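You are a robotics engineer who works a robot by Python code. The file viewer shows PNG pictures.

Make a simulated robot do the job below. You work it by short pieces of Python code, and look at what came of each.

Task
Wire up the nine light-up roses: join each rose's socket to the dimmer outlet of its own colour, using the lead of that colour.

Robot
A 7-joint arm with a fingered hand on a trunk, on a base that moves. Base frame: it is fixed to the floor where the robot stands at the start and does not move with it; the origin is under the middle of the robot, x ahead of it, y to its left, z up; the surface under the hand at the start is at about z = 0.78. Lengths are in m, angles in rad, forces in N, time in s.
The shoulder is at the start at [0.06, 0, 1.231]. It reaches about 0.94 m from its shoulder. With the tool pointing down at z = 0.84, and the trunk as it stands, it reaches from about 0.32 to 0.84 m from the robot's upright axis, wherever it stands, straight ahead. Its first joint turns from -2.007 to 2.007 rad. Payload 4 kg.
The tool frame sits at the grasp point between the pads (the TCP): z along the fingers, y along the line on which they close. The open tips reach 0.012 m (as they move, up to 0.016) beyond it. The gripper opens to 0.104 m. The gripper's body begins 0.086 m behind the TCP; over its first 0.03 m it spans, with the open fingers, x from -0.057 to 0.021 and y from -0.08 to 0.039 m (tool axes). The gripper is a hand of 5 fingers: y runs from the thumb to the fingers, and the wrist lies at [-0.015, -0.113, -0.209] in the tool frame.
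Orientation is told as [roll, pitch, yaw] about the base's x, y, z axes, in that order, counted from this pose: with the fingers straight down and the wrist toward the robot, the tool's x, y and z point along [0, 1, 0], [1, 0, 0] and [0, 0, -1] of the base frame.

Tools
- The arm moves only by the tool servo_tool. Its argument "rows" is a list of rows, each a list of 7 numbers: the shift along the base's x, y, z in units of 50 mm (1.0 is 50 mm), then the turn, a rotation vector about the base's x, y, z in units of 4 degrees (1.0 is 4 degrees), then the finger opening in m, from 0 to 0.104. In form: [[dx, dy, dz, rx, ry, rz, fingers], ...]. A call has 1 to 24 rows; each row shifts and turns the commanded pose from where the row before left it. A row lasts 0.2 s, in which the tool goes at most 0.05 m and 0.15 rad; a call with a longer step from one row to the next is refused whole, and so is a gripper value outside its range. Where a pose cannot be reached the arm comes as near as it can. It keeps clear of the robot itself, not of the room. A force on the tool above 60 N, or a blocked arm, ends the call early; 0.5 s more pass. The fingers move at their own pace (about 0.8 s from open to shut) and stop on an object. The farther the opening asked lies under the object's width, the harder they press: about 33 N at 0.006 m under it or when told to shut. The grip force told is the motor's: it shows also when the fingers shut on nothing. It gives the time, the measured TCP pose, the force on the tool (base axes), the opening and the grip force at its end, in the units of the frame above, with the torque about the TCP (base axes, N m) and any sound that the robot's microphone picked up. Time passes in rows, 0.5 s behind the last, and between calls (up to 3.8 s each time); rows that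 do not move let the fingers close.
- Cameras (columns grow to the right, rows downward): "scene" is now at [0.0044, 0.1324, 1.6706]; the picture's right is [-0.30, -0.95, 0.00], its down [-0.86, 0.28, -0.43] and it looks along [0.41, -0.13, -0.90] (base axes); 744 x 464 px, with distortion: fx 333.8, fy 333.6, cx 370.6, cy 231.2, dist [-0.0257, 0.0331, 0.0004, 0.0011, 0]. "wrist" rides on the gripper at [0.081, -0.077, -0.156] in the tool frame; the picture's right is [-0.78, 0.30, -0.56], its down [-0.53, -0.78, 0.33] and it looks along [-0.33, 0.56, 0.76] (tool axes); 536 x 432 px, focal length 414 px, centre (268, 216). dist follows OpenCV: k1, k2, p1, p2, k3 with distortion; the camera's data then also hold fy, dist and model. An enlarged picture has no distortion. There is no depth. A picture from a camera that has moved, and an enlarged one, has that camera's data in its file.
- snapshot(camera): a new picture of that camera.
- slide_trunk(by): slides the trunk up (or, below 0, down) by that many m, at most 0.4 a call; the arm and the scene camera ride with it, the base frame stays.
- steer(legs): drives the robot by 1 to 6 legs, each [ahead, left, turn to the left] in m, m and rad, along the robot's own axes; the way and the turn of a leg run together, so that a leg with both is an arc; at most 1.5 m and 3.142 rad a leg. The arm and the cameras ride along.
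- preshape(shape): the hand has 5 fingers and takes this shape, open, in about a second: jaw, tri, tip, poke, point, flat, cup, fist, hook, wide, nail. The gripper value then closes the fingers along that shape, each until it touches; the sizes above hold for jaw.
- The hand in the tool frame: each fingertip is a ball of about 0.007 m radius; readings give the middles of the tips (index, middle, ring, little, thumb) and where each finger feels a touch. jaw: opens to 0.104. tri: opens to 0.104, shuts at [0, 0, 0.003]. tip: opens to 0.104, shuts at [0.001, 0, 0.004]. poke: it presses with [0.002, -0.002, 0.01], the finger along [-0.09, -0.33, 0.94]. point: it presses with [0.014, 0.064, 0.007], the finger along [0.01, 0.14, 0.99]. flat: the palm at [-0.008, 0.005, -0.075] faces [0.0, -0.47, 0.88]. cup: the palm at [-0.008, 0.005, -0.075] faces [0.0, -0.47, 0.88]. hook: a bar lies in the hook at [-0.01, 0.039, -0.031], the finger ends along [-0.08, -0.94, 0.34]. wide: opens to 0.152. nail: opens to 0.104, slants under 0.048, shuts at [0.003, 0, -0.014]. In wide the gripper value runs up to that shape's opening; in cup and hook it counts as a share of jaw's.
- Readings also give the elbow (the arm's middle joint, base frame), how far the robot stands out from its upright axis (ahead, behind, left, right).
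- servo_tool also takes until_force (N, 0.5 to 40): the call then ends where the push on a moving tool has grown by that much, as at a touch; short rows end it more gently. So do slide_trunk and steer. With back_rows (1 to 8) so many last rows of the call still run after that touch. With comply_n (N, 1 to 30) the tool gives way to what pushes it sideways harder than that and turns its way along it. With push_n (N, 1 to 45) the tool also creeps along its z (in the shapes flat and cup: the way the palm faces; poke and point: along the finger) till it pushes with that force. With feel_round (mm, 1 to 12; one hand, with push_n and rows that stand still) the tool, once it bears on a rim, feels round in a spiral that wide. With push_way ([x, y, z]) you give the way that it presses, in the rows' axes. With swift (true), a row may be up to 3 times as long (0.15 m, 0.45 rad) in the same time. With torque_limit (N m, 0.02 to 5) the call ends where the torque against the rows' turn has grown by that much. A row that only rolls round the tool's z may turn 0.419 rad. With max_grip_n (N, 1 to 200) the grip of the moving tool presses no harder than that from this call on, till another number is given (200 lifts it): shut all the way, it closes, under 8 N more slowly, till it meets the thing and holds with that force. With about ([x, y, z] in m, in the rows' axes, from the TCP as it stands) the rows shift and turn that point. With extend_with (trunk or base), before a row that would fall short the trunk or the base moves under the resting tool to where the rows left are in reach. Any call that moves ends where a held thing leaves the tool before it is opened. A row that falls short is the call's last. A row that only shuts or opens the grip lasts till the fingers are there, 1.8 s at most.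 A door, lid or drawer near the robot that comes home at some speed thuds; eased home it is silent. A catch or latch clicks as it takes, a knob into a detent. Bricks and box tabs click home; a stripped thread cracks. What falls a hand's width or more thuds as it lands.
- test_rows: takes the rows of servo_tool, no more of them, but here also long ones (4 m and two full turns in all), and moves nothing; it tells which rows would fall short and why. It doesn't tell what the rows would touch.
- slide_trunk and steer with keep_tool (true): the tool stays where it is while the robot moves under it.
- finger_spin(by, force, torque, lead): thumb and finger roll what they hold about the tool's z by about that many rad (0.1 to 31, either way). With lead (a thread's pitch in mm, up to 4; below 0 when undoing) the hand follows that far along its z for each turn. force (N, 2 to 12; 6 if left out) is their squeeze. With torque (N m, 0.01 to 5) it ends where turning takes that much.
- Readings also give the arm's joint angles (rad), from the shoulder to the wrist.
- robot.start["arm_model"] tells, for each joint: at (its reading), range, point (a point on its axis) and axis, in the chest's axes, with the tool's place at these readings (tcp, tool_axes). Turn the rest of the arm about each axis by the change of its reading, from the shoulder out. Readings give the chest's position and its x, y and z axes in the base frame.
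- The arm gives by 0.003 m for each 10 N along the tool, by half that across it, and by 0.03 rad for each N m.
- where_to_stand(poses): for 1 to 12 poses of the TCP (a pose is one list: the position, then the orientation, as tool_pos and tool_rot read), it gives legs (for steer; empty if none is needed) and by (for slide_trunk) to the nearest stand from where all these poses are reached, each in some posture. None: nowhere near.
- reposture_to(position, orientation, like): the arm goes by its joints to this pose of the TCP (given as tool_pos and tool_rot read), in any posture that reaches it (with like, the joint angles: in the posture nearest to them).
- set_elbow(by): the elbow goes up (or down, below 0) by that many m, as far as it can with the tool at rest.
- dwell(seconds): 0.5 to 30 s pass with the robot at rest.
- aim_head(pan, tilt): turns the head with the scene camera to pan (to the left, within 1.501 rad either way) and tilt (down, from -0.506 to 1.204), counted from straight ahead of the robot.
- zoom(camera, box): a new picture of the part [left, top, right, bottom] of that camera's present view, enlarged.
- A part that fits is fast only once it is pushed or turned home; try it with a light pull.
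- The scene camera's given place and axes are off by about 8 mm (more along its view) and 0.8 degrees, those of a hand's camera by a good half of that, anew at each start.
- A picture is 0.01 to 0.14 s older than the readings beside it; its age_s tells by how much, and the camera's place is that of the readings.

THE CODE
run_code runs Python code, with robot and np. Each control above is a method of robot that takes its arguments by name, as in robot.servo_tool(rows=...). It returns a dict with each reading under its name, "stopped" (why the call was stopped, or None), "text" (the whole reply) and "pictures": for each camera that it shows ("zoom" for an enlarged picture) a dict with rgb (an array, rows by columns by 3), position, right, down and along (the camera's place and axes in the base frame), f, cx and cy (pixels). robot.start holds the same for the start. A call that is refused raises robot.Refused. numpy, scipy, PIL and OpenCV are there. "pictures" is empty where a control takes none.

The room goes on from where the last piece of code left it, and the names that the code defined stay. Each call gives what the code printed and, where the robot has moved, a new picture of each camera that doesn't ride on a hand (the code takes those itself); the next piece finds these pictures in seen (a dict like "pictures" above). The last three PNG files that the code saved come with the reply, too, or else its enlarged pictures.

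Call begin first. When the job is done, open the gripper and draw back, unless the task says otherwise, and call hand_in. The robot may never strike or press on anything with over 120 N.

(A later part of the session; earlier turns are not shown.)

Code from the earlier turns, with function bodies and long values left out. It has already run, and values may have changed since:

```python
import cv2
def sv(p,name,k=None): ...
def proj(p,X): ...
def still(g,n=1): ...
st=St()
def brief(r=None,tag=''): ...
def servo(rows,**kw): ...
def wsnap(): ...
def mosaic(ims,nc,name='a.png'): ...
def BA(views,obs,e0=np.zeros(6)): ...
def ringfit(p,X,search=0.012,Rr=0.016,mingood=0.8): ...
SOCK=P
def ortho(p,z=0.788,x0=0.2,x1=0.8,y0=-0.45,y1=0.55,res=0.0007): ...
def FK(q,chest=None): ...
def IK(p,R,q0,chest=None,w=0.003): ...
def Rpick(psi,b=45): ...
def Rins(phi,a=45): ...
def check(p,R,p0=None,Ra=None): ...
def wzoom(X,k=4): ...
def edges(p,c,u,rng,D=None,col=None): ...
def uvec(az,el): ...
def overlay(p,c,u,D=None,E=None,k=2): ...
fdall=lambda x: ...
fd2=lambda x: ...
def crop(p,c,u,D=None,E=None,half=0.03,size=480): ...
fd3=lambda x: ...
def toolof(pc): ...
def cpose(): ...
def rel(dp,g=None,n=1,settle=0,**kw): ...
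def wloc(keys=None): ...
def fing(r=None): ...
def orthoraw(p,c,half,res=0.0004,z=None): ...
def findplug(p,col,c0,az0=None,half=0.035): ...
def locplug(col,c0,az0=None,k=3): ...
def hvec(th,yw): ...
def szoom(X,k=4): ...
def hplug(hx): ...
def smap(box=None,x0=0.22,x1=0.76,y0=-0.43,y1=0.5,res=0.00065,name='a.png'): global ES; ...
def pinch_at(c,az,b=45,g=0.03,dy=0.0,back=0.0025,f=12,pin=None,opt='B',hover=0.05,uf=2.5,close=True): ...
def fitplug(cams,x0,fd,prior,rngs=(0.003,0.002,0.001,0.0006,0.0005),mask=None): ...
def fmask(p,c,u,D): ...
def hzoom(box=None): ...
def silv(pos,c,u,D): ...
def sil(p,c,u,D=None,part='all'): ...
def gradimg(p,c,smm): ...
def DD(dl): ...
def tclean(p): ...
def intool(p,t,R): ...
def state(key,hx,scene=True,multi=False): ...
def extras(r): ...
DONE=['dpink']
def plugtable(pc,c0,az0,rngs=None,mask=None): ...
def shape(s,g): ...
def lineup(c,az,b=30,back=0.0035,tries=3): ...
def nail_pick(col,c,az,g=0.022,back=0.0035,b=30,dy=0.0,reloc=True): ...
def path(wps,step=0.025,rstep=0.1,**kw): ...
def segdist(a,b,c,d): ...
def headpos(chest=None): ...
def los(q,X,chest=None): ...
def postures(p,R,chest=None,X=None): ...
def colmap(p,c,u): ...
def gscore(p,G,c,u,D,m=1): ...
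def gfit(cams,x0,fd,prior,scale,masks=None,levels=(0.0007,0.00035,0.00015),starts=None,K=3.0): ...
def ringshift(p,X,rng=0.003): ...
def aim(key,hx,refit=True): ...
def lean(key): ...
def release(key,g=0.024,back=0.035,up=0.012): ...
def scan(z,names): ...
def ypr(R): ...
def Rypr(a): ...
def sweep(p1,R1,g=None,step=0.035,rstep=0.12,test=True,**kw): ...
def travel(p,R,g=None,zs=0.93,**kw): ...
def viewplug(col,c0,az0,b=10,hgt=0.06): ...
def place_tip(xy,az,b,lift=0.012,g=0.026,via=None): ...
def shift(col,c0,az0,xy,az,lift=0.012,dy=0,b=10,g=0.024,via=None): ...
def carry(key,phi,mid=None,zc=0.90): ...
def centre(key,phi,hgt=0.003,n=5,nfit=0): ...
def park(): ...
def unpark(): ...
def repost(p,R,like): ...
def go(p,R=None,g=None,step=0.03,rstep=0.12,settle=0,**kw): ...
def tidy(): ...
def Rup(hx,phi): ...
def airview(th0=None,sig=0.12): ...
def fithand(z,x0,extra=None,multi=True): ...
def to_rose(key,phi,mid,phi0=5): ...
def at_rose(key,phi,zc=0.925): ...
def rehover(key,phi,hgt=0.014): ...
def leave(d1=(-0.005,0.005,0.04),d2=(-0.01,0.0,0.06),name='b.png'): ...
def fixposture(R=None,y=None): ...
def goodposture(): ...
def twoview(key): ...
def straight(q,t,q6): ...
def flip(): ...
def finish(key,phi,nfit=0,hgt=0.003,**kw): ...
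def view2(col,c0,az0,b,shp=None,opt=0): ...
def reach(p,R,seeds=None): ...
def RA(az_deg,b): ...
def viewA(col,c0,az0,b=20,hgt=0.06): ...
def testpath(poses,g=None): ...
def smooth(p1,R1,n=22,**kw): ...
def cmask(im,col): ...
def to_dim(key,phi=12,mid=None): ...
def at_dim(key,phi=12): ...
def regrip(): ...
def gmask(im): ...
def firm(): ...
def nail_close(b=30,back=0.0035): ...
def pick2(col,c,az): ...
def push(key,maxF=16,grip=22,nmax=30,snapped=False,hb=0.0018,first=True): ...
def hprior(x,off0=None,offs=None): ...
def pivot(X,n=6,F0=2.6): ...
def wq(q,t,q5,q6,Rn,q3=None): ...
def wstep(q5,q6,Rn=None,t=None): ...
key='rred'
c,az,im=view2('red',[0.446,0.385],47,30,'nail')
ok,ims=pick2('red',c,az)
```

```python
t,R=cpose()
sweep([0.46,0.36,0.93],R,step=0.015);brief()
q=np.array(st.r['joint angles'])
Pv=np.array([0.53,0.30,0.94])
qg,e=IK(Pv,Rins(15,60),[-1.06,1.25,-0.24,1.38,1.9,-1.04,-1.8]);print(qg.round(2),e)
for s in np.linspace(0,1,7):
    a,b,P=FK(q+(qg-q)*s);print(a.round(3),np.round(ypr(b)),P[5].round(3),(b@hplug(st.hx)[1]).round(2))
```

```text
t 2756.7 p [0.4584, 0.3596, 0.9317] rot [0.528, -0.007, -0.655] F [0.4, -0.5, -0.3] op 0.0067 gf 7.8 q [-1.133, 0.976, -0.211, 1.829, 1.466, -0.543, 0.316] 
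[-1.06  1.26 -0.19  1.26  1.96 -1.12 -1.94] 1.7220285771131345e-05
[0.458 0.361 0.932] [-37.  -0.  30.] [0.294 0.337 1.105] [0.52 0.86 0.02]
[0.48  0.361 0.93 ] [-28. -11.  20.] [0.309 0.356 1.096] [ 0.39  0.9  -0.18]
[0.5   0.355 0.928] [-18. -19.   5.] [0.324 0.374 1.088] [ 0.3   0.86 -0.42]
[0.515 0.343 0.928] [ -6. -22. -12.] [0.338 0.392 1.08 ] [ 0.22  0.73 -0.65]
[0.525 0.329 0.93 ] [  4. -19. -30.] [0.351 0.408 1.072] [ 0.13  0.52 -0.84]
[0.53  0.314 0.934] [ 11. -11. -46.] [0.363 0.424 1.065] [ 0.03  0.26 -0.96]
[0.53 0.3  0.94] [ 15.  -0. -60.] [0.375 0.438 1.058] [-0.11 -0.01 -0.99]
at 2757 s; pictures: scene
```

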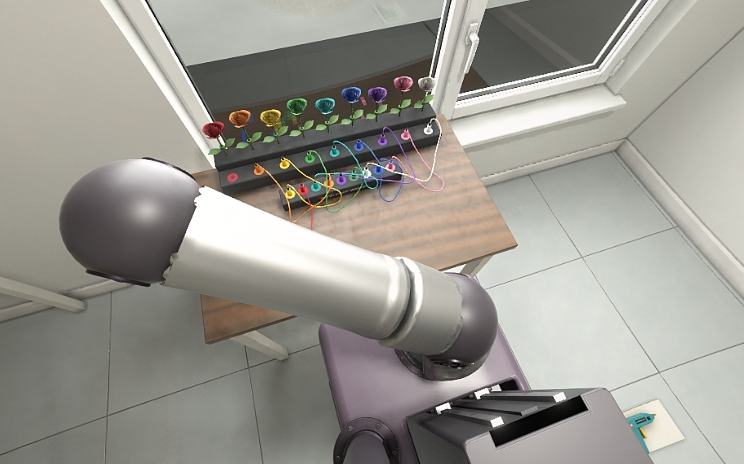

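```python
for s in np.linspace(0,1,9)[1:]:
    a,b,P=FK(q+(qg-q)*s);r=go(a,b,step=0.015,rstep=0.08);print(r['joint angles'],r['opening'],r['stopped'])
    if r['stopped']:break
servo(still(0,2));brief();fing()
ims=airview();mosaic(ims,2,'a.png')
```

```text
[-1.133, 1.011, -0.225, 1.758, 1.534, -0.597, 0.026] 0.0067 None
[-1.131, 1.047, -0.227, 1.691, 1.592, -0.668, -0.239] 0.0067 None
[-1.124, 1.086, -0.229, 1.618, 1.669, -0.74, -0.532] 0.0067 None
[-1.105, 1.117, -0.204, 1.545, 1.723, -0.829, -0.815] 0.0067 None
[-1.08, 1.155, -0.183, 1.478, 1.761, -0.916, -1.091] 0.0067 None
[-1.061, 1.189, -0.168, 1.4, 1.817, -0.986, -1.377] 0.0067 None
[-1.033, 1.22, -0.133, 1.33, 1.855, -1.08, -1.658] 0.0067 None
[-1.012, 1.253, -0.103, 1.274, 1.876, -1.161, -1.906] 0.0067 None
 t 2765.6 p [0.529, 0.2986, 0.9386] rot [-1.045, -0.007, 0.265] F [-0.06, -0.2, 0.07] op 0.0067 gf 8.1 q [-1.012, 1.255, -0.105, 1.272, 1.876, -1.159, -1.906] 
op 0.0067 gf 8.1 idx [0.0039, 0.0091, -0.0144] th [0.0015, -0.0132, -0.0146] touch [[0.0016, 0.0046, -0.0123], None, None, None, [0.0029, -0.0074, -0.0133]]
inhand c [  3.2  -1.7 -11. ] th 30.4 yw -5.1 dl -0.21 tip [22.3 -3.6  0.2] score 54.8 prior [-0.2  0.7 -0.9  0.2 -1.4]
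rings 4 6
at 2766 s; pictures: scene, a.png
```

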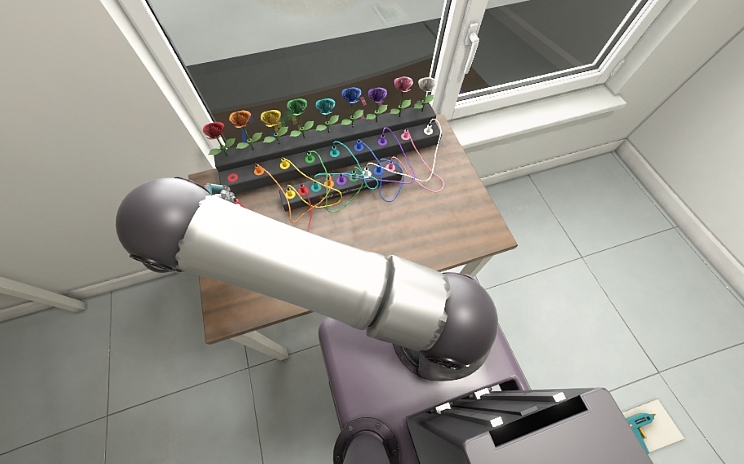

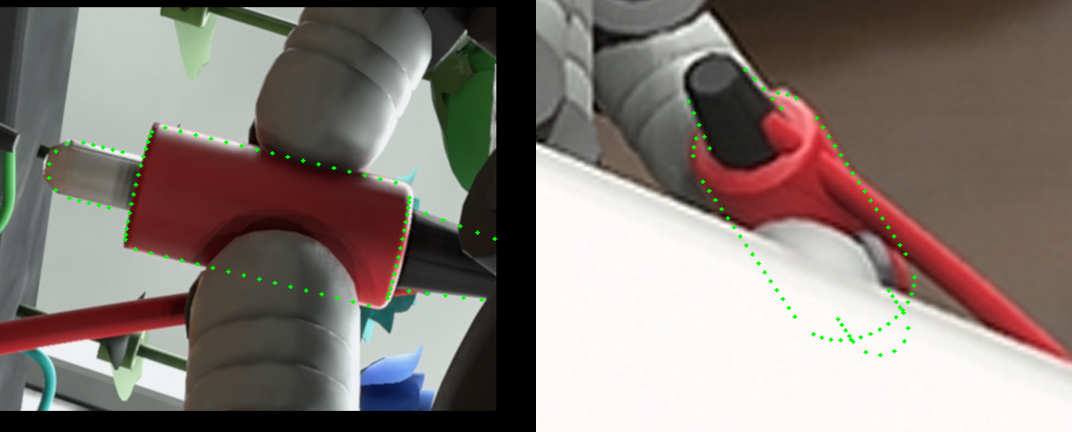

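```python
sweep([0.56,0.29,0.955],Rins(15,60),step=0.015);servo(still(0,2));brief()
ims=airview();mosaic(ims,2,'a.png')
```

```text
t 2767.2 p [0.5624, 0.2888, 0.9545] rot [-1.043, 0.001, 0.259] F [0.08, 0.44, -0.1] op 0.0067 gf 7.9 q [-0.962, 1.236, -0.122, 1.239, 1.88, -1.129, -1.979] 
inhand c [  3.3  -1.8 -11.1] th 30.4 yw -5.8 dl -0.21 tip [22.3 -4.   0.1] score 56.9 prior [-0.3  0.6 -1.  -0.  -1.4]
rings 3 5
at 2767 s; pictures: scene, a.png
```

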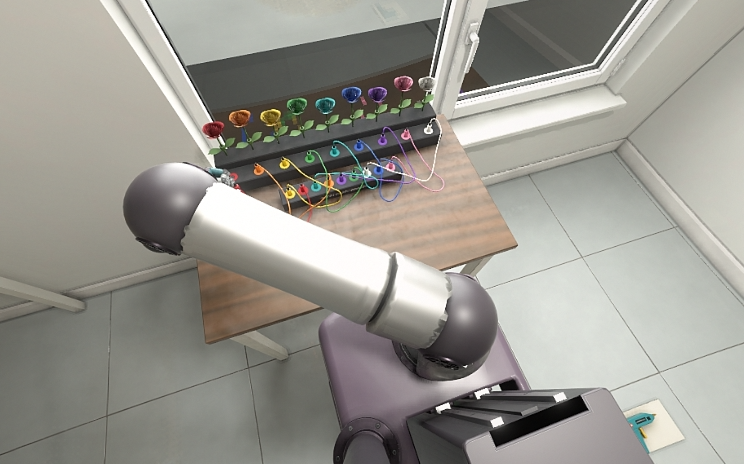

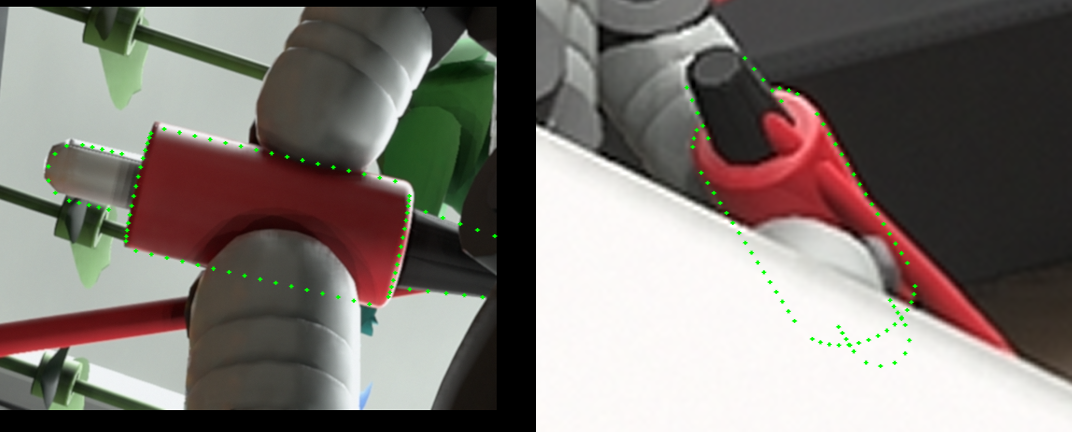

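```python
st.r=robot.set_elbow(by=-0.03);brief();print(st.r['elbow'])
ims=airview();mosaic(ims,2,'a.png')
```

```text
t 2768.4 p [0.5615, 0.2881, 0.9547] rot [-1.043, 0.001, 0.259] F [-0.3, 0.1, 0.6] op 0.0067 gf 8.0 q [-1.213, 1.323, -0.557, 1.237, 2.321, -0.908, -2.129] 
[0.1788, 0.3168, 1.3178]
inhand c [  3.3  -1.7 -11.3] th 29.6 yw -5.6 dl -0.06 tip [22.6 -3.9 -0.4] score 56.6 prior [-0.2  0.3 -1.  -0.1 -0.4]
rings 3 6
at 2768 s; pictures: scene, a.png
```

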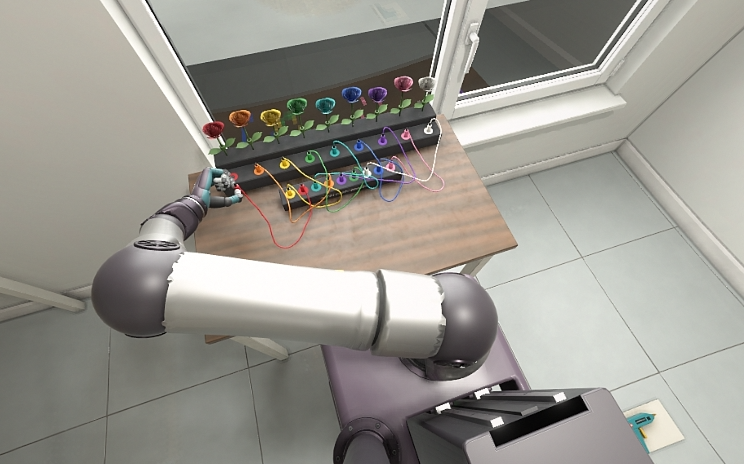

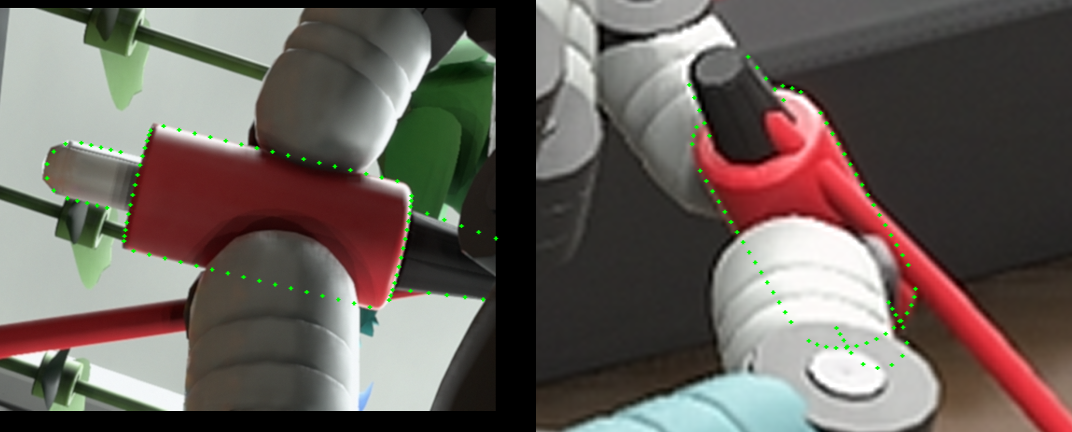

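```python
servo(still(0,1),max_grip_n=7)
q=np.array(st.r['joint angles'])
Pv=np.array([0.61,0.325,0.96])
qg,e=IK(Pv,Rins(70,60),[-1.1,1.35,-0.6,1.6,0.1,-0.75,-0.5]);print(qg.round(2),e)
for s in np.linspace(0,1,9):
    a,b,P=FK(q+(qg-q)*s);print(a.round(3),np.round(ypr(b)),P[5].round(3),(b@hplug(st.hx)[1]).round(2))
```

```text
[-1.22  1.26 -0.73  1.67  0.25 -0.59 -0.58] 2.1112655329094332e-05
[0.559 0.29  0.954] [ 15.  -0. -60.] [0.405 0.429 1.072] [-0.1  -0.01 -1.  ]
[0.592 0.288 0.981] [ 21.  -8. -64.] [0.408 0.41  1.071] [ 0.05 -0.04 -1.  ]
[0.617 0.294 1.003] [ 30. -13. -68.] [0.41  0.392 1.07 ] [ 0.16 -0.05 -0.99]
[0.634 0.305 1.017] [ 39. -15. -70.] [0.411 0.373 1.069] [ 0.23 -0.04 -0.97]
[0.643 0.319 1.021] [ 47. -15. -72.] [0.412 0.354 1.07 ] [ 0.25 -0.02 -0.97]
[0.644 0.331 1.017] [ 55. -13. -71.] [0.412 0.335 1.071] [ 0.22 -0.   -0.97]
[0.639 0.337 1.003] [ 62. -10. -69.] [0.412 0.316 1.072] [ 0.16 -0.01 -0.99]
[0.627 0.336 0.983] [ 66.  -5. -65.] [0.41  0.297 1.075] [ 0.07 -0.04 -1.  ]
[0.61  0.325 0.96 ] [ 70.  -0. -60.] [0.408 0.278 1.078] [-0.04 -0.09 -1.  ]
at 2769 s; pictures: scene
```

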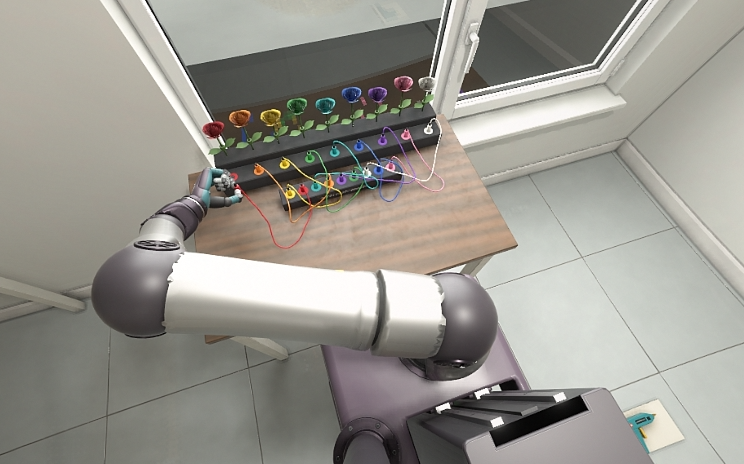

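```python
p0=cpose()[0]
for s in np.linspace(0,1,9)[1:]:
    a,b,P=FK(q+(qg-q)*s);al=p0+(Pv-p0)*s;r=go(0.5*a+0.5*al,b,step=0.015,rstep=0.08);print(r['joint angles'],r['opening'],r['stopped'])
    if r['stopped']:break
brief();X=SOCK[key];R=Rup(st.hx,73);tip,u=hplug(st.hx);print(np.round(ypr(R),1))
print(testpath([([0.635,X[1],0.96],Rins(73,60)),(X+[-0.012,0,0.045]-R@tip,R),(X+[0,0,-0.012]-R@tip,R)]))
sv(wsnap()[0],'a.png',1)
```

```text
[-1.299, 1.381, -0.672, 1.304, 2.187, -0.824, -1.948] 0.0067 None
[-1.384, 1.452, -0.812, 1.372, 2.077, -0.703, -1.765] 0.0067 None
[-1.464, 1.527, -0.942, 1.445, 1.932, -0.567, -1.557] 0.0067 None
[-1.541, 1.658, -1.103, 1.515, 1.7, -0.38, -1.227] 0.0067 None
[-1.592, 1.798, -1.248, 1.569, 1.175, -0.248, -0.583] 0.0067 None
[-1.501, 1.616, -1.082, 1.62, 0.733, -0.459, -0.412] 0.0067 None
[-1.415, 1.473, -0.981, 1.66, 0.412, -0.545, -0.342] 0.0067 None
[-1.337, 1.374, -0.899, 1.679, 0.175, -0.562, -0.307] 0.0067 None
 t 2776.6 p [0.6089, 0.3261, 0.9575] rot [-1.049, -0.006, 1.218] F [0.3, 0.3, 0.0] op 0.0067 gf 7.3 q [-1.337, 1.374, -0.899, 1.679, 0.175, -0.562, -0.307] 
[ 73.   -5.6 -60.4]
every row is in reach
fingertips at the last pose, as now bent (base frame): [[0.701, 0.346, 0.844], [0.665, 0.342, 0.875], [0.666, 0.337, 0.892], [0.667, 0.335, 0.905], [0.694, 0.325, 0.844]]
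at 2777 s; pictures: scene, a.png
```

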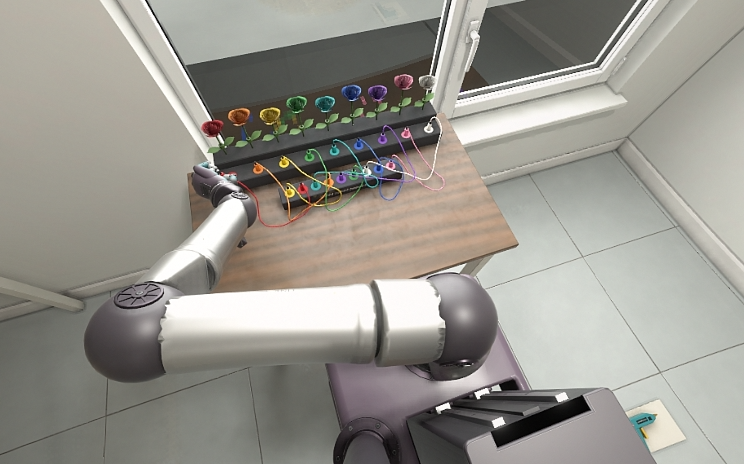

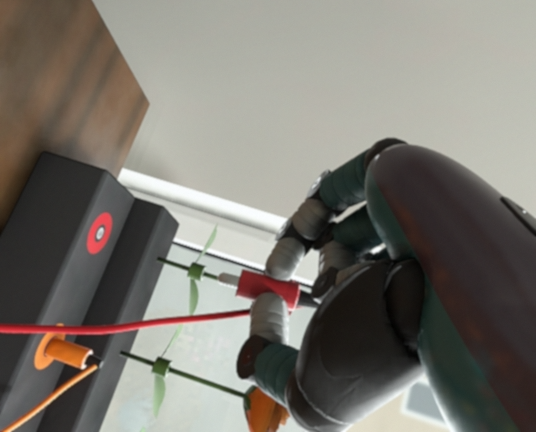

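```python
ims=at_rose(key,73,zc=0.96);brief();mosaic(ims,3,'a.png')
```

```text
op 0.0067 gf 6.9 idx [0.0039, 0.0091, -0.0144] th [0.0015, -0.0132, -0.0146] touch [[0.0021, 0.004, -0.0111], None, None, None, [0.0032, -0.0073, -0.0122]]
 t 2783.9 p [0.7115, 0.3354, 0.863] rot [-1.055, -0.104, 1.276] F [-0.22, 0.66, 0.2] op 0.0067 gf 6.9 q [-1.038, 1.662, -0.873, 1.206, 0.25, -0.611, -0.318] 
inhand c [  3.4  -1.9 -11.1] th 27.9 yw -4.9 dl -0.03 tip [22.9 -3.8 -0.8] score 43.1 prior [-0.5  0.6 -0.9 -0.9 -0.2]
tip-socket mm [-1.   1.3 12.7] axis [-0.022  0.026 -0.999] ringshift mm [-0.7 -0.5] q 0.34
 t 2783.9 p [0.7115, 0.3354, 0.863] rot [-1.055, -0.104, 1.276] F [-0.22, 0.66, 0.2] op 0.0067 gf 6.9 q [-1.038, 1.662, -0.873, 1.206, 0.25, -0.611, -0.318]
at 2784 s; pictures: scene, a.png
```

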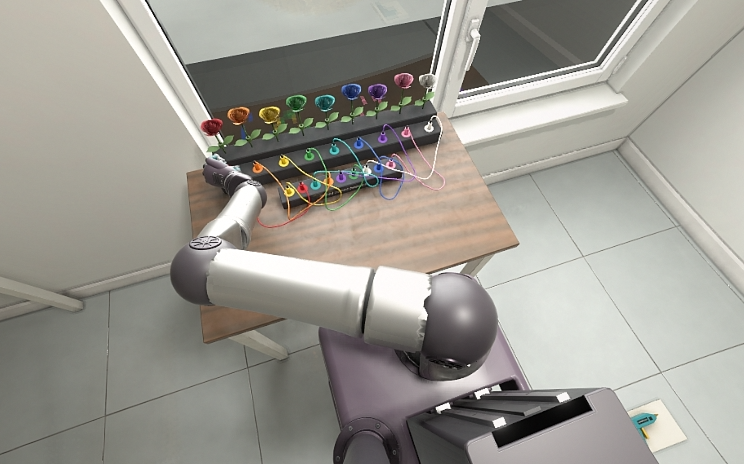

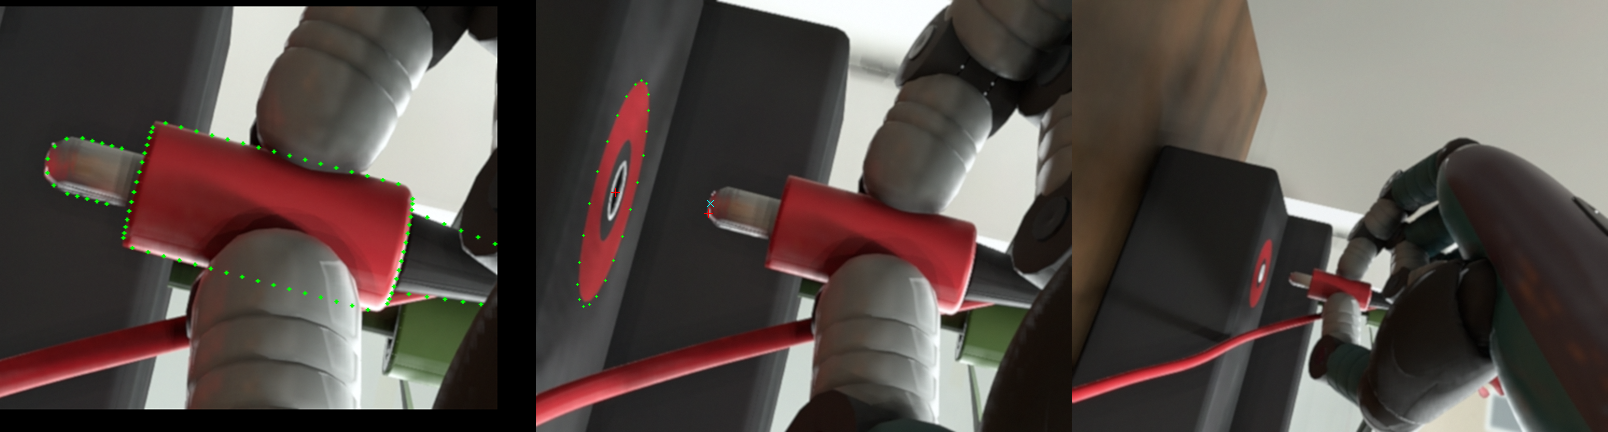

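```python
st.th0=np.radians(29.3);st.thsig=0.01;st.hx,im=fithand(hzoom(),st.hx)
sn,ims=finish(key,73,hgt=0.004,back=0.025,up=0.025);print(sn,DONE[-2:]);brief();mosaic(ims,3,'a.png')
```

```text
inhand c [  3.4  -1.9 -11.2] th 28.8 yw -4.6 dl -0.03 tip [22.8 -3.7 -0.5] score 42.7 prior [-0.5  0.5 -0.8 -0.9 -0.2]
tip-socket mm [-0.7  1.3 12.8] axis [-0.007  0.028 -1.   ] ringshift mm [-0.7 -0.4] q 0.34
tip-socket mm [-0.1 -0.4  5.3] axis [-0.003 -0.004 -1.   ] ringshift mm [-0.7 -1.1] q 0.35
-1.1:(0.2 0.4 0.1 g7) -1.2:(-0.3 0.1 -0.5 g7) -2.2:(-0.8 0.1 -0.1 g7) -2.3:(-0.0 0.6 0.5 g7) -2.8:(-0.1 0.7 1.4 g7) -4.3:(0.3 0.6 2.2 g8) -4.8:(0.6 0.6 3.0 g8) -5.5:(0.1 0.5 4.1 g14) -6.1:(-0.0 0.1 4.6 g14) -6.7:(-0.7 0.4 5.8 g14) -7.5:(-0.0 -0.3 5.2 g22) -7.7:(-0.1 -0.2 7.4 g22) -7.9:(-1.1 -0.4 8.1 g22) -9.6:(-0.9 0.1 9.1 g22) -11.0:(-0.6 -0.8 10.8 g22) -12.3:(-1.1 -0.6 9.2 g22)*snap -12.5:(-0.7 -0.3 8.4 g22) -14.4:(-0.9 -0.3 8.9 g22) -12.9:(0.8 -2.7 10.4 g22) -13.1:(-0.6 -1.3 12.5 g22)
op 0.0051 gf 22.3 idx [0.0042, 0.0086, -0.0147] th [0.0009, -0.0116, -0.0157] touch [[0.0018, 0.0039, -0.0095], None, None, None, [0.0034, -0.0076, -0.01]]
pull [7.41, 4.96, 4.01, 1.98, 1.12, -0.06, 0.18, -2.58]
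withdrawn None None
True ['rorange', 'rred']
 t 2810.9 p [0.6849, 0.3425, 0.8672] rot [-1.068, -0.077, 1.271] F [0.5, -0.6, -0.7] op 0.0245 gf 0.1 q [-1.117, 1.641, -0.869, 1.288, 0.298, -0.604, -0.36]
at 2811 s; pictures: scene, a.png
```

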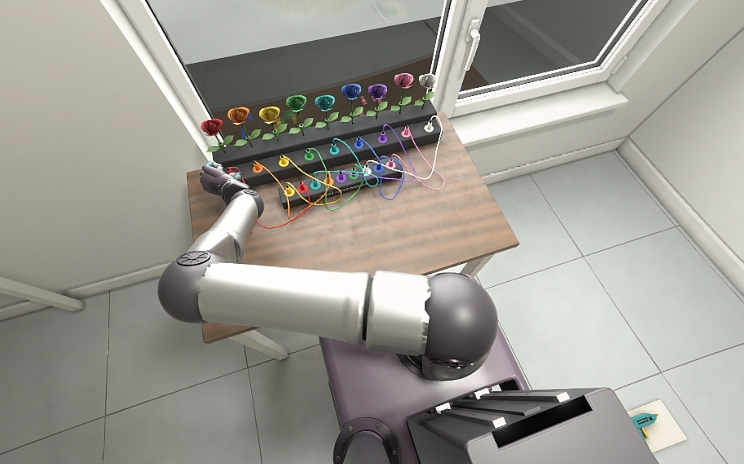

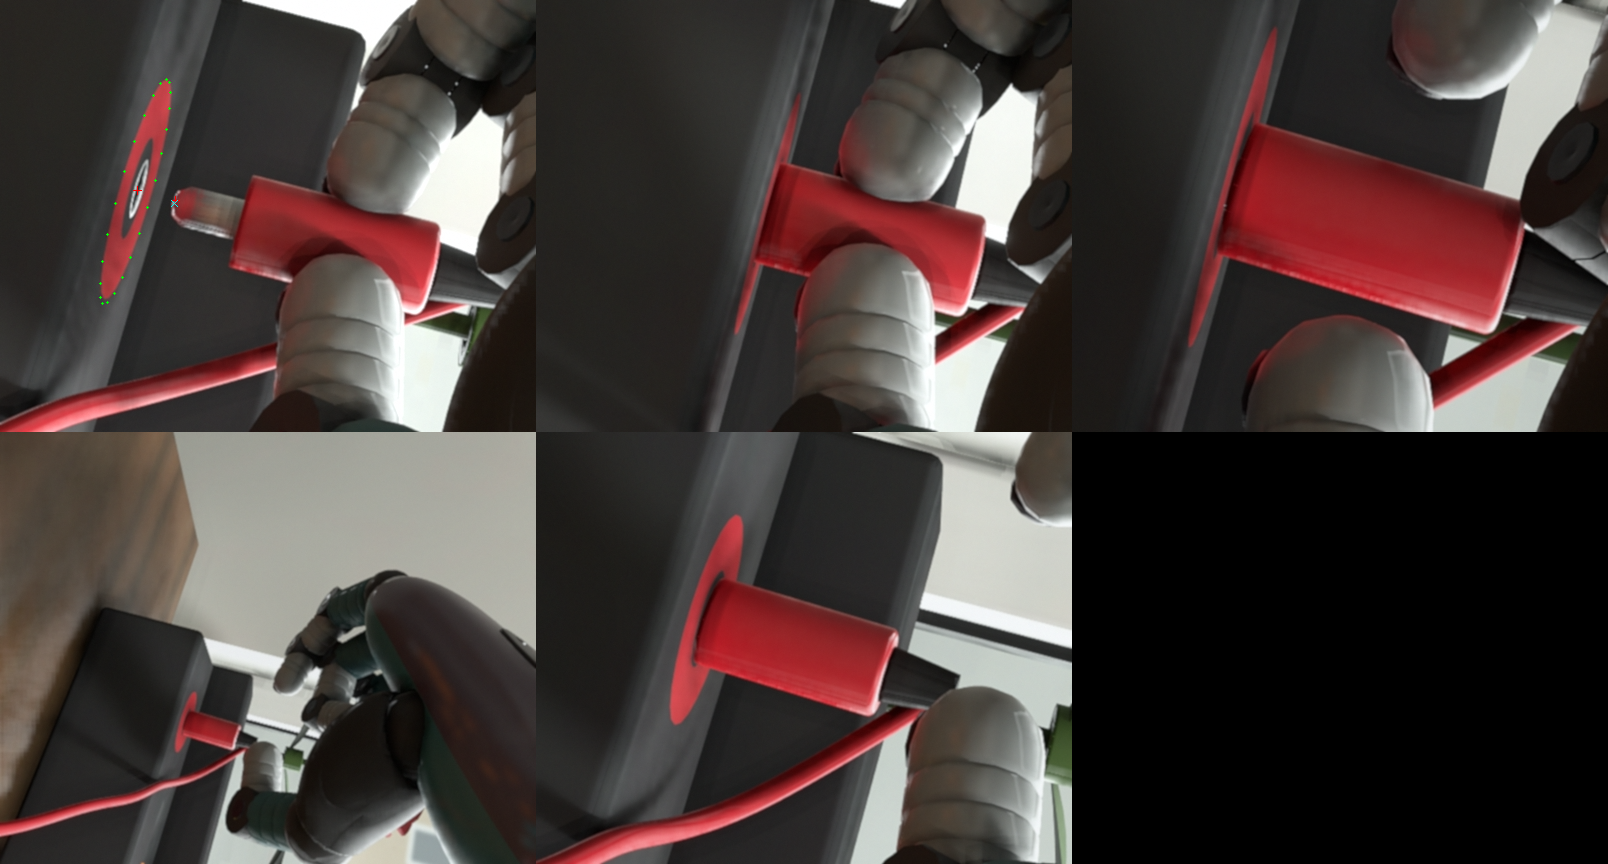

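```python
if leave(d1=(-0.008,0.008,0.03),d2=(-0.02,0.005,0.08)):
    sweep([0.5,0.12,1.02],Rins(20,30));goodposture();park()
    z=robot.zoom(camera='scene',box=[195,60,465,240])['pictures']['zoom'];sv(z,'c.png',2)
brief();print(len(DONE),sorted(DONE))
```

```text
None None
None None
 t 2826.0 p [0.2223, -0.4489, 0.9984] rot [-0.005, 0.002, -0.692] F [0.12, 0.04, 0.44] op 0.0245 gf 0.2 q [1.318, 0.651, -0.103, 1.95, -1.59, -0.45, 1.025] 
18 ['dblue', 'dgreen', 'dorange', 'dpink', 'dpurple', 'dred', 'dteal', 'dwhite', 'dyellow', 'rblue', 'rgreen', 'rorange', 'rpink', 'rpurple', 'rred', 'rteal', 'rwhite', 'ryellow']
at 2826 s; pictures: scene, b.png, c.png
```

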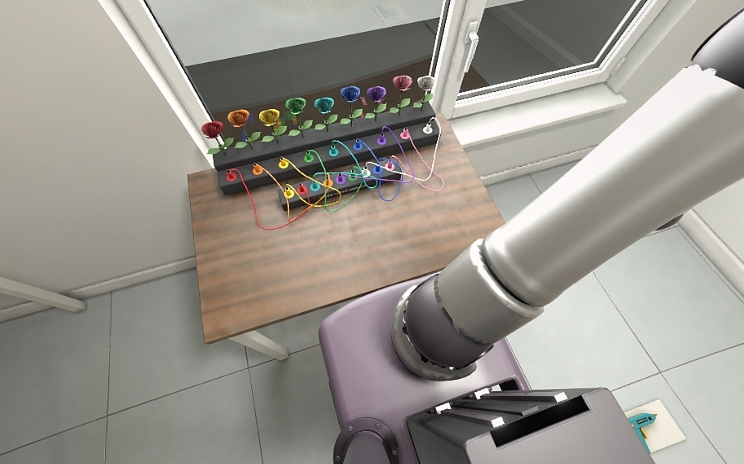

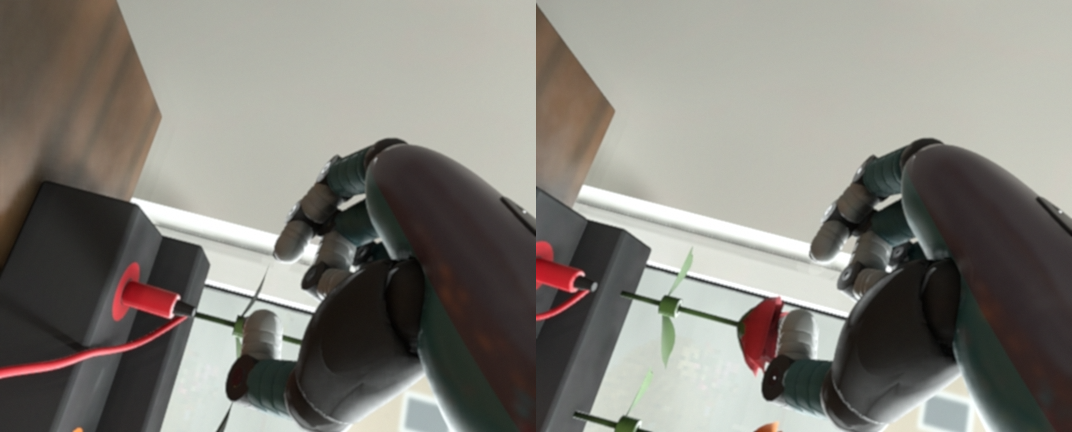

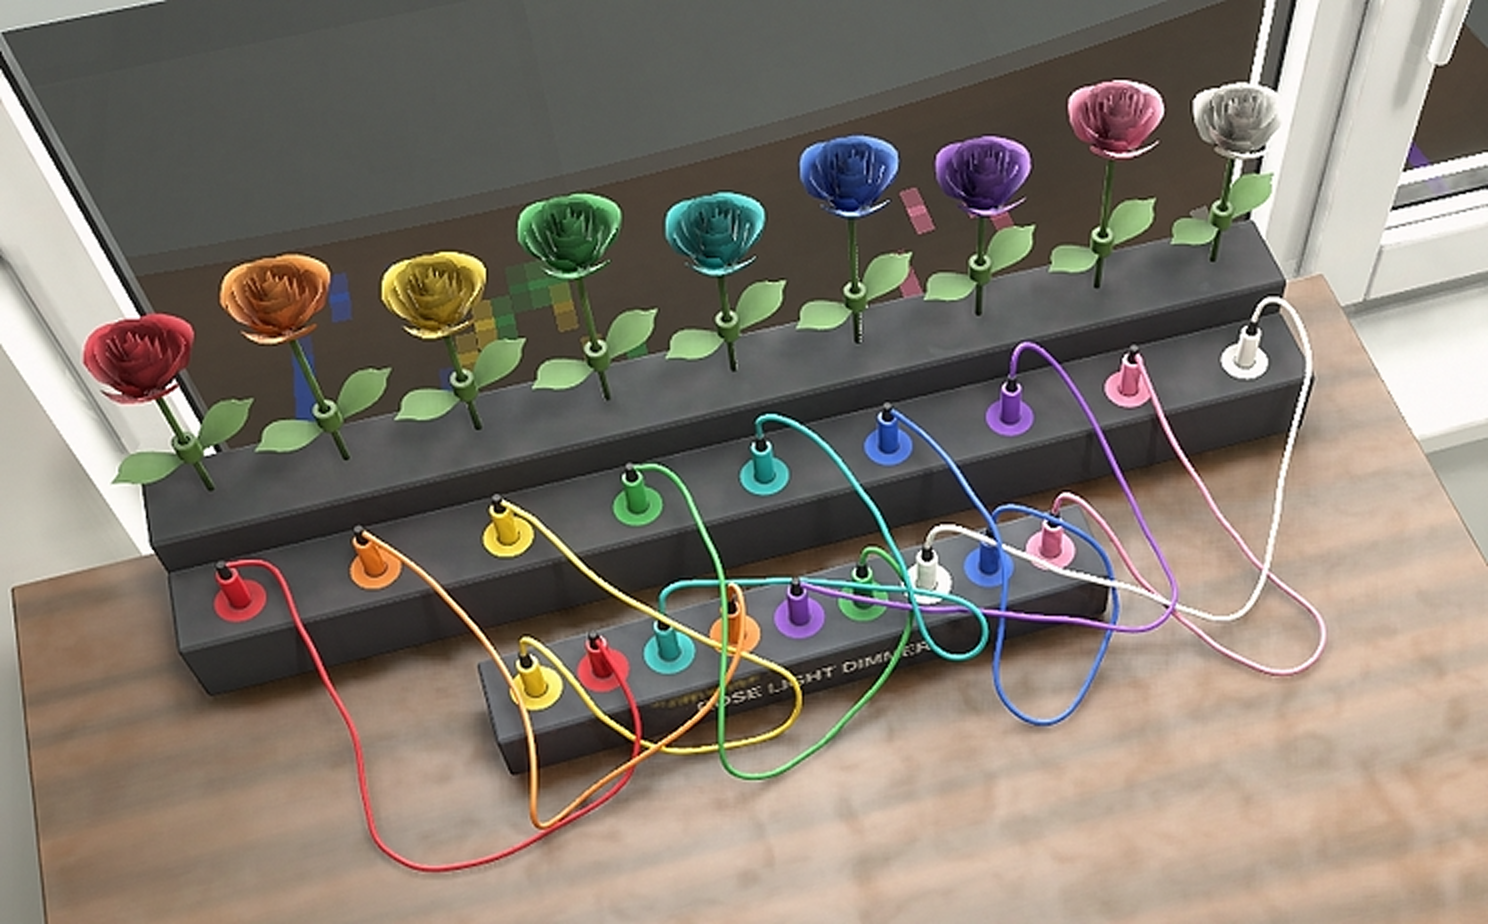

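```python
unpark();goodposture()
print(testpath([([0.45,-0.15,1.0],Rins(40,30)),([0.46,-0.15,0.91],Rins(50,55)),([0.46,0.02,0.91],Rins(55,55)),([0.46,0.2,0.91],Rins(60,55))]))
for p,R in (([0.46,-0.15,0.91],Rins(50,55)),([0.46,0.2,0.91],Rins(60,55))):
    print(np.array(p)+R@np.array([0.081,-0.077,-0.156]),R@np.array([-0.33,0.56,0.76]),np.array(p)+R@np.array([-0.015,-0.113,-0.209]))
```

```text
every row is in reach
fingertips at the last pose, as now bent (base frame): [[0.46, 0.223, 0.919], [0.429, 0.212, 0.948], [0.429, 0.209, 0.966], [0.43, 0.207, 0.979], [0.438, 0.189, 0.92]]
[ 0.277  -0.097   0.9331] [ 0.9819 -0.0929 -0.1656] [ 0.2628 -0.132   1.0422]
[0.2706 0.2204 0.9331] [ 0.9831  0.0791 -0.1656] [0.2627 0.1834 1.0422]
at 2828 s; pictures: scene
```

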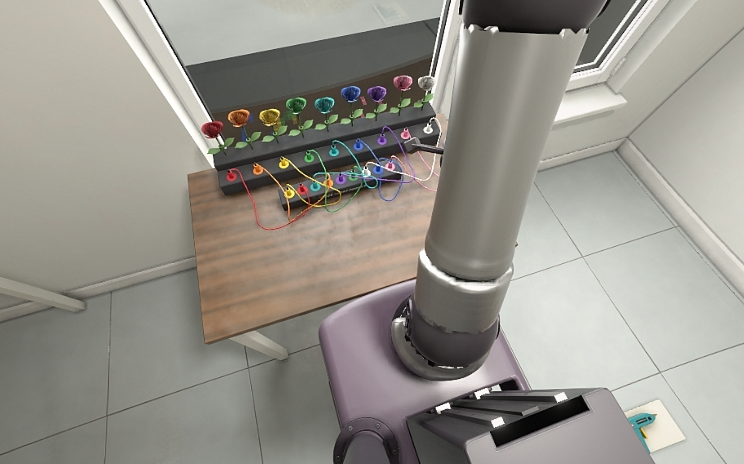

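```python
def upz(k,kz=6):
    X=SOCK[k]+[0,0,0.016];z=wzoom(X,kz);im=z['rgb']
    a=proj(z,np.array([X,X+[0,0,0.01]]));d=a[1]-a[0];ang=np.degrees(np.arctan2(d[0],-d[1]))
    M=cv2.getRotationMatrix2D((float(a[0][0]),float(a[0][1])),ang,1.3);M[:,2]+=np.array([160,200])-a[0]
    o=cv2.warpAffine(im,M,(320,400),flags=cv2.INTER_CUBIC);cv2.putText(o,k,(5,22),cv2.FONT_HERSHEY_SIMPLEX,0.7,(255,255,0),2);return o
sweep([0.44,-0.17,1.0],Rins(40,30));sweep([0.44,-0.17,0.885],Rins(50,55),step=0.02,until_force=4);servo(still(st.g,2));brief()
sv(wsnap()[0],'b.png',1)
ks=['rwhite','rpink','rpurple','rblue','rteal','dpink','dblue','dwhite','dgreen','dpurple']
mosaic([upz(k) for k in ks],5,'a.png')
```

```text
t 2837.9 p [0.4413, -0.1709, 0.8844] rot [-0.964, 0.005, 0.874] F [-0.18, -0.15, -0.06] op 0.0245 gf 0.0 q [0.428, 1.232, -0.225, 2.199, -0.586, -1.449, -1.152]
at 2838 s; pictures: scene, b.png, a.png
```

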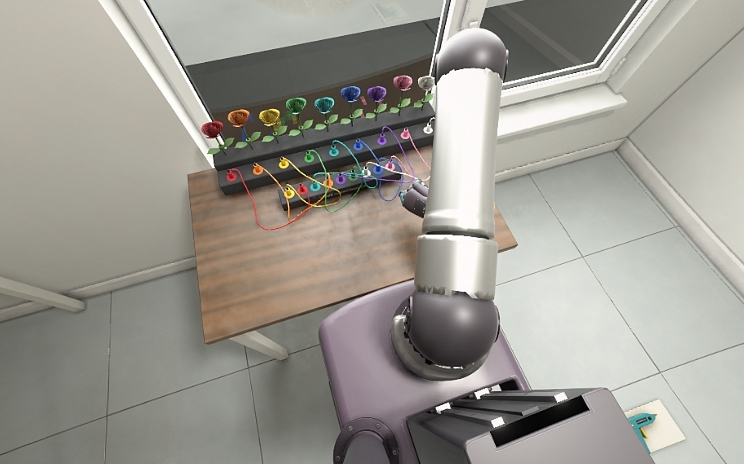

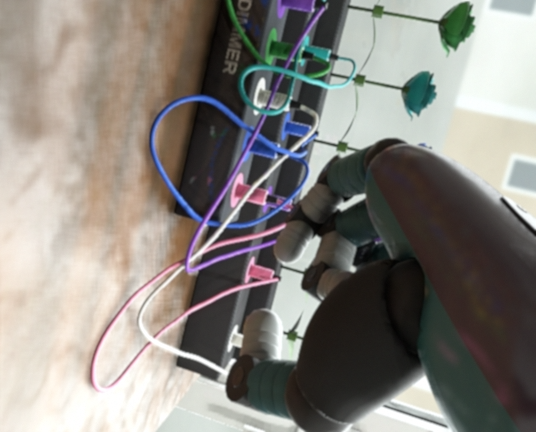

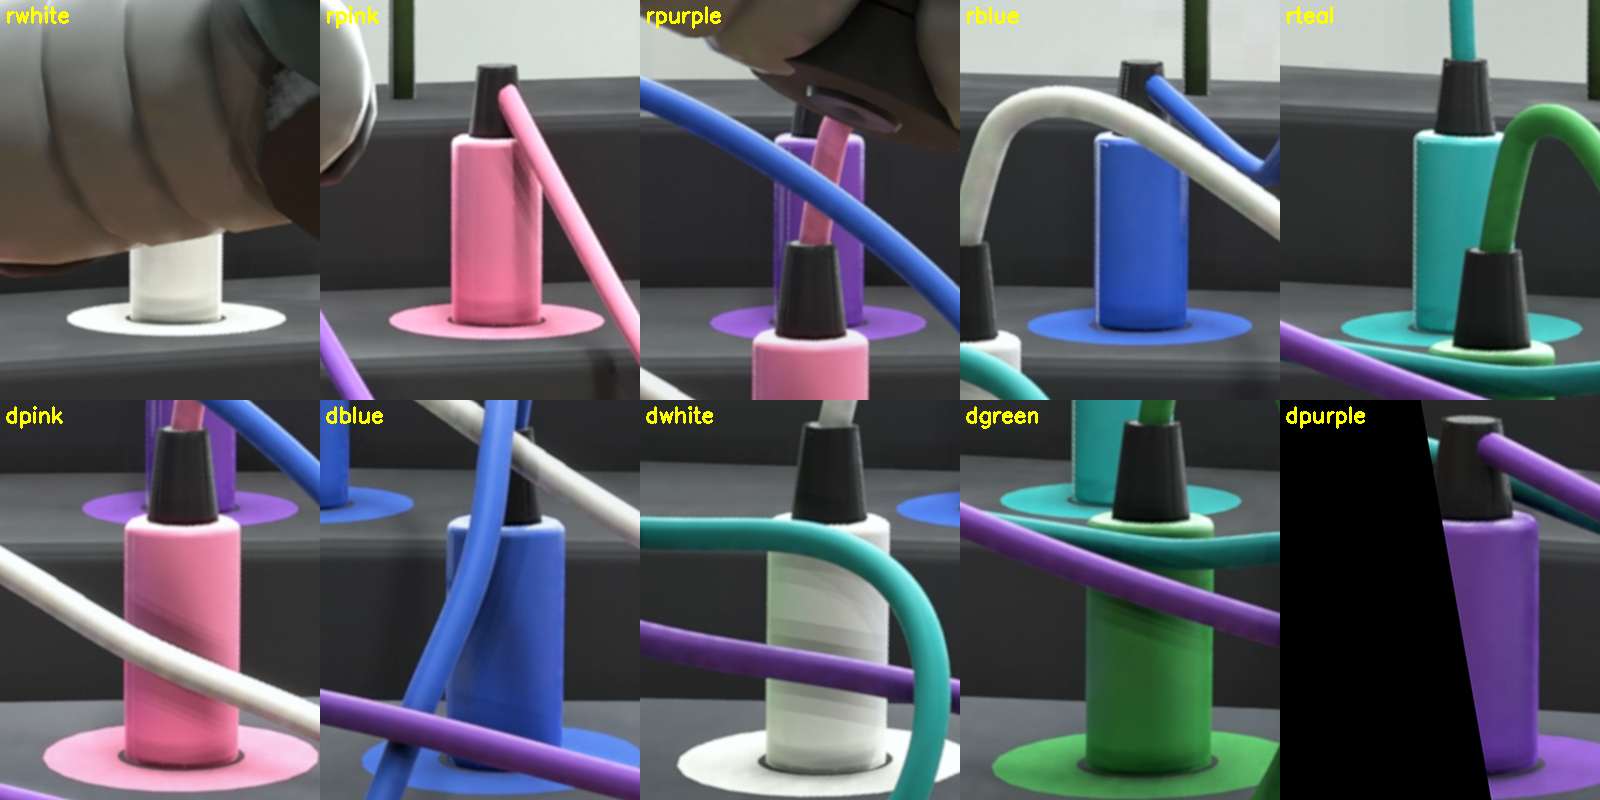

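```python
sweep([0.43,-0.17,0.92],Rins(50,55),step=0.02,until_force=4)
sweep([0.43,0.02,0.92],Rins(55,55),step=0.025,until_force=4);sweep([0.43,0.02,0.89],Rins(55,55),step=0.02,until_force=4);servo(still(st.g,2));brief()
A=[upz(k) for k in ['rpurple','rblue','rteal','rgreen','dblue','dgreen','dpurple','dorange','dteal','dred']]
sweep([0.43,0.02,0.92],Rins(55,55),step=0.02,until_force=4)
sweep([0.43,0.18,0.92],Rins(60,55),step=0.025,until_force=4);sweep([0.43,0.18,0.89],Rins(60,55),step=0.02,until_force=4);servo(still(st.g,2));brief()
B=[upz(k) for k in ['rred','rorange','ryellow','rgreen','rteal','dyellow','dred','dteal','dorange','dpurple']]
mosaic(A,5,'a.png');mosaic(B,5,'b.png')
```

```text
t 2850.1 p [0.4302, 0.0194, 0.8874] rot [-0.959, -0.004, 0.958] F [-0.16, 0.06, -0.31] op 0.0245 gf 0.1 q [0.075, 1.295, 0.131, 2.349, -0.093, -1.578, -1.36] 
 t 2860.7 p [0.43, 0.1787, 0.889] rot [-0.951, -0.005, 1.05] F [0.22, -0.25, 0.11] op 0.0245 gf 0.1 q [-0.215, 1.292, 0.445, 2.225, 0.291, -1.517, -1.515]
at 2861 s; pictures: scene, a.png, b.png
```

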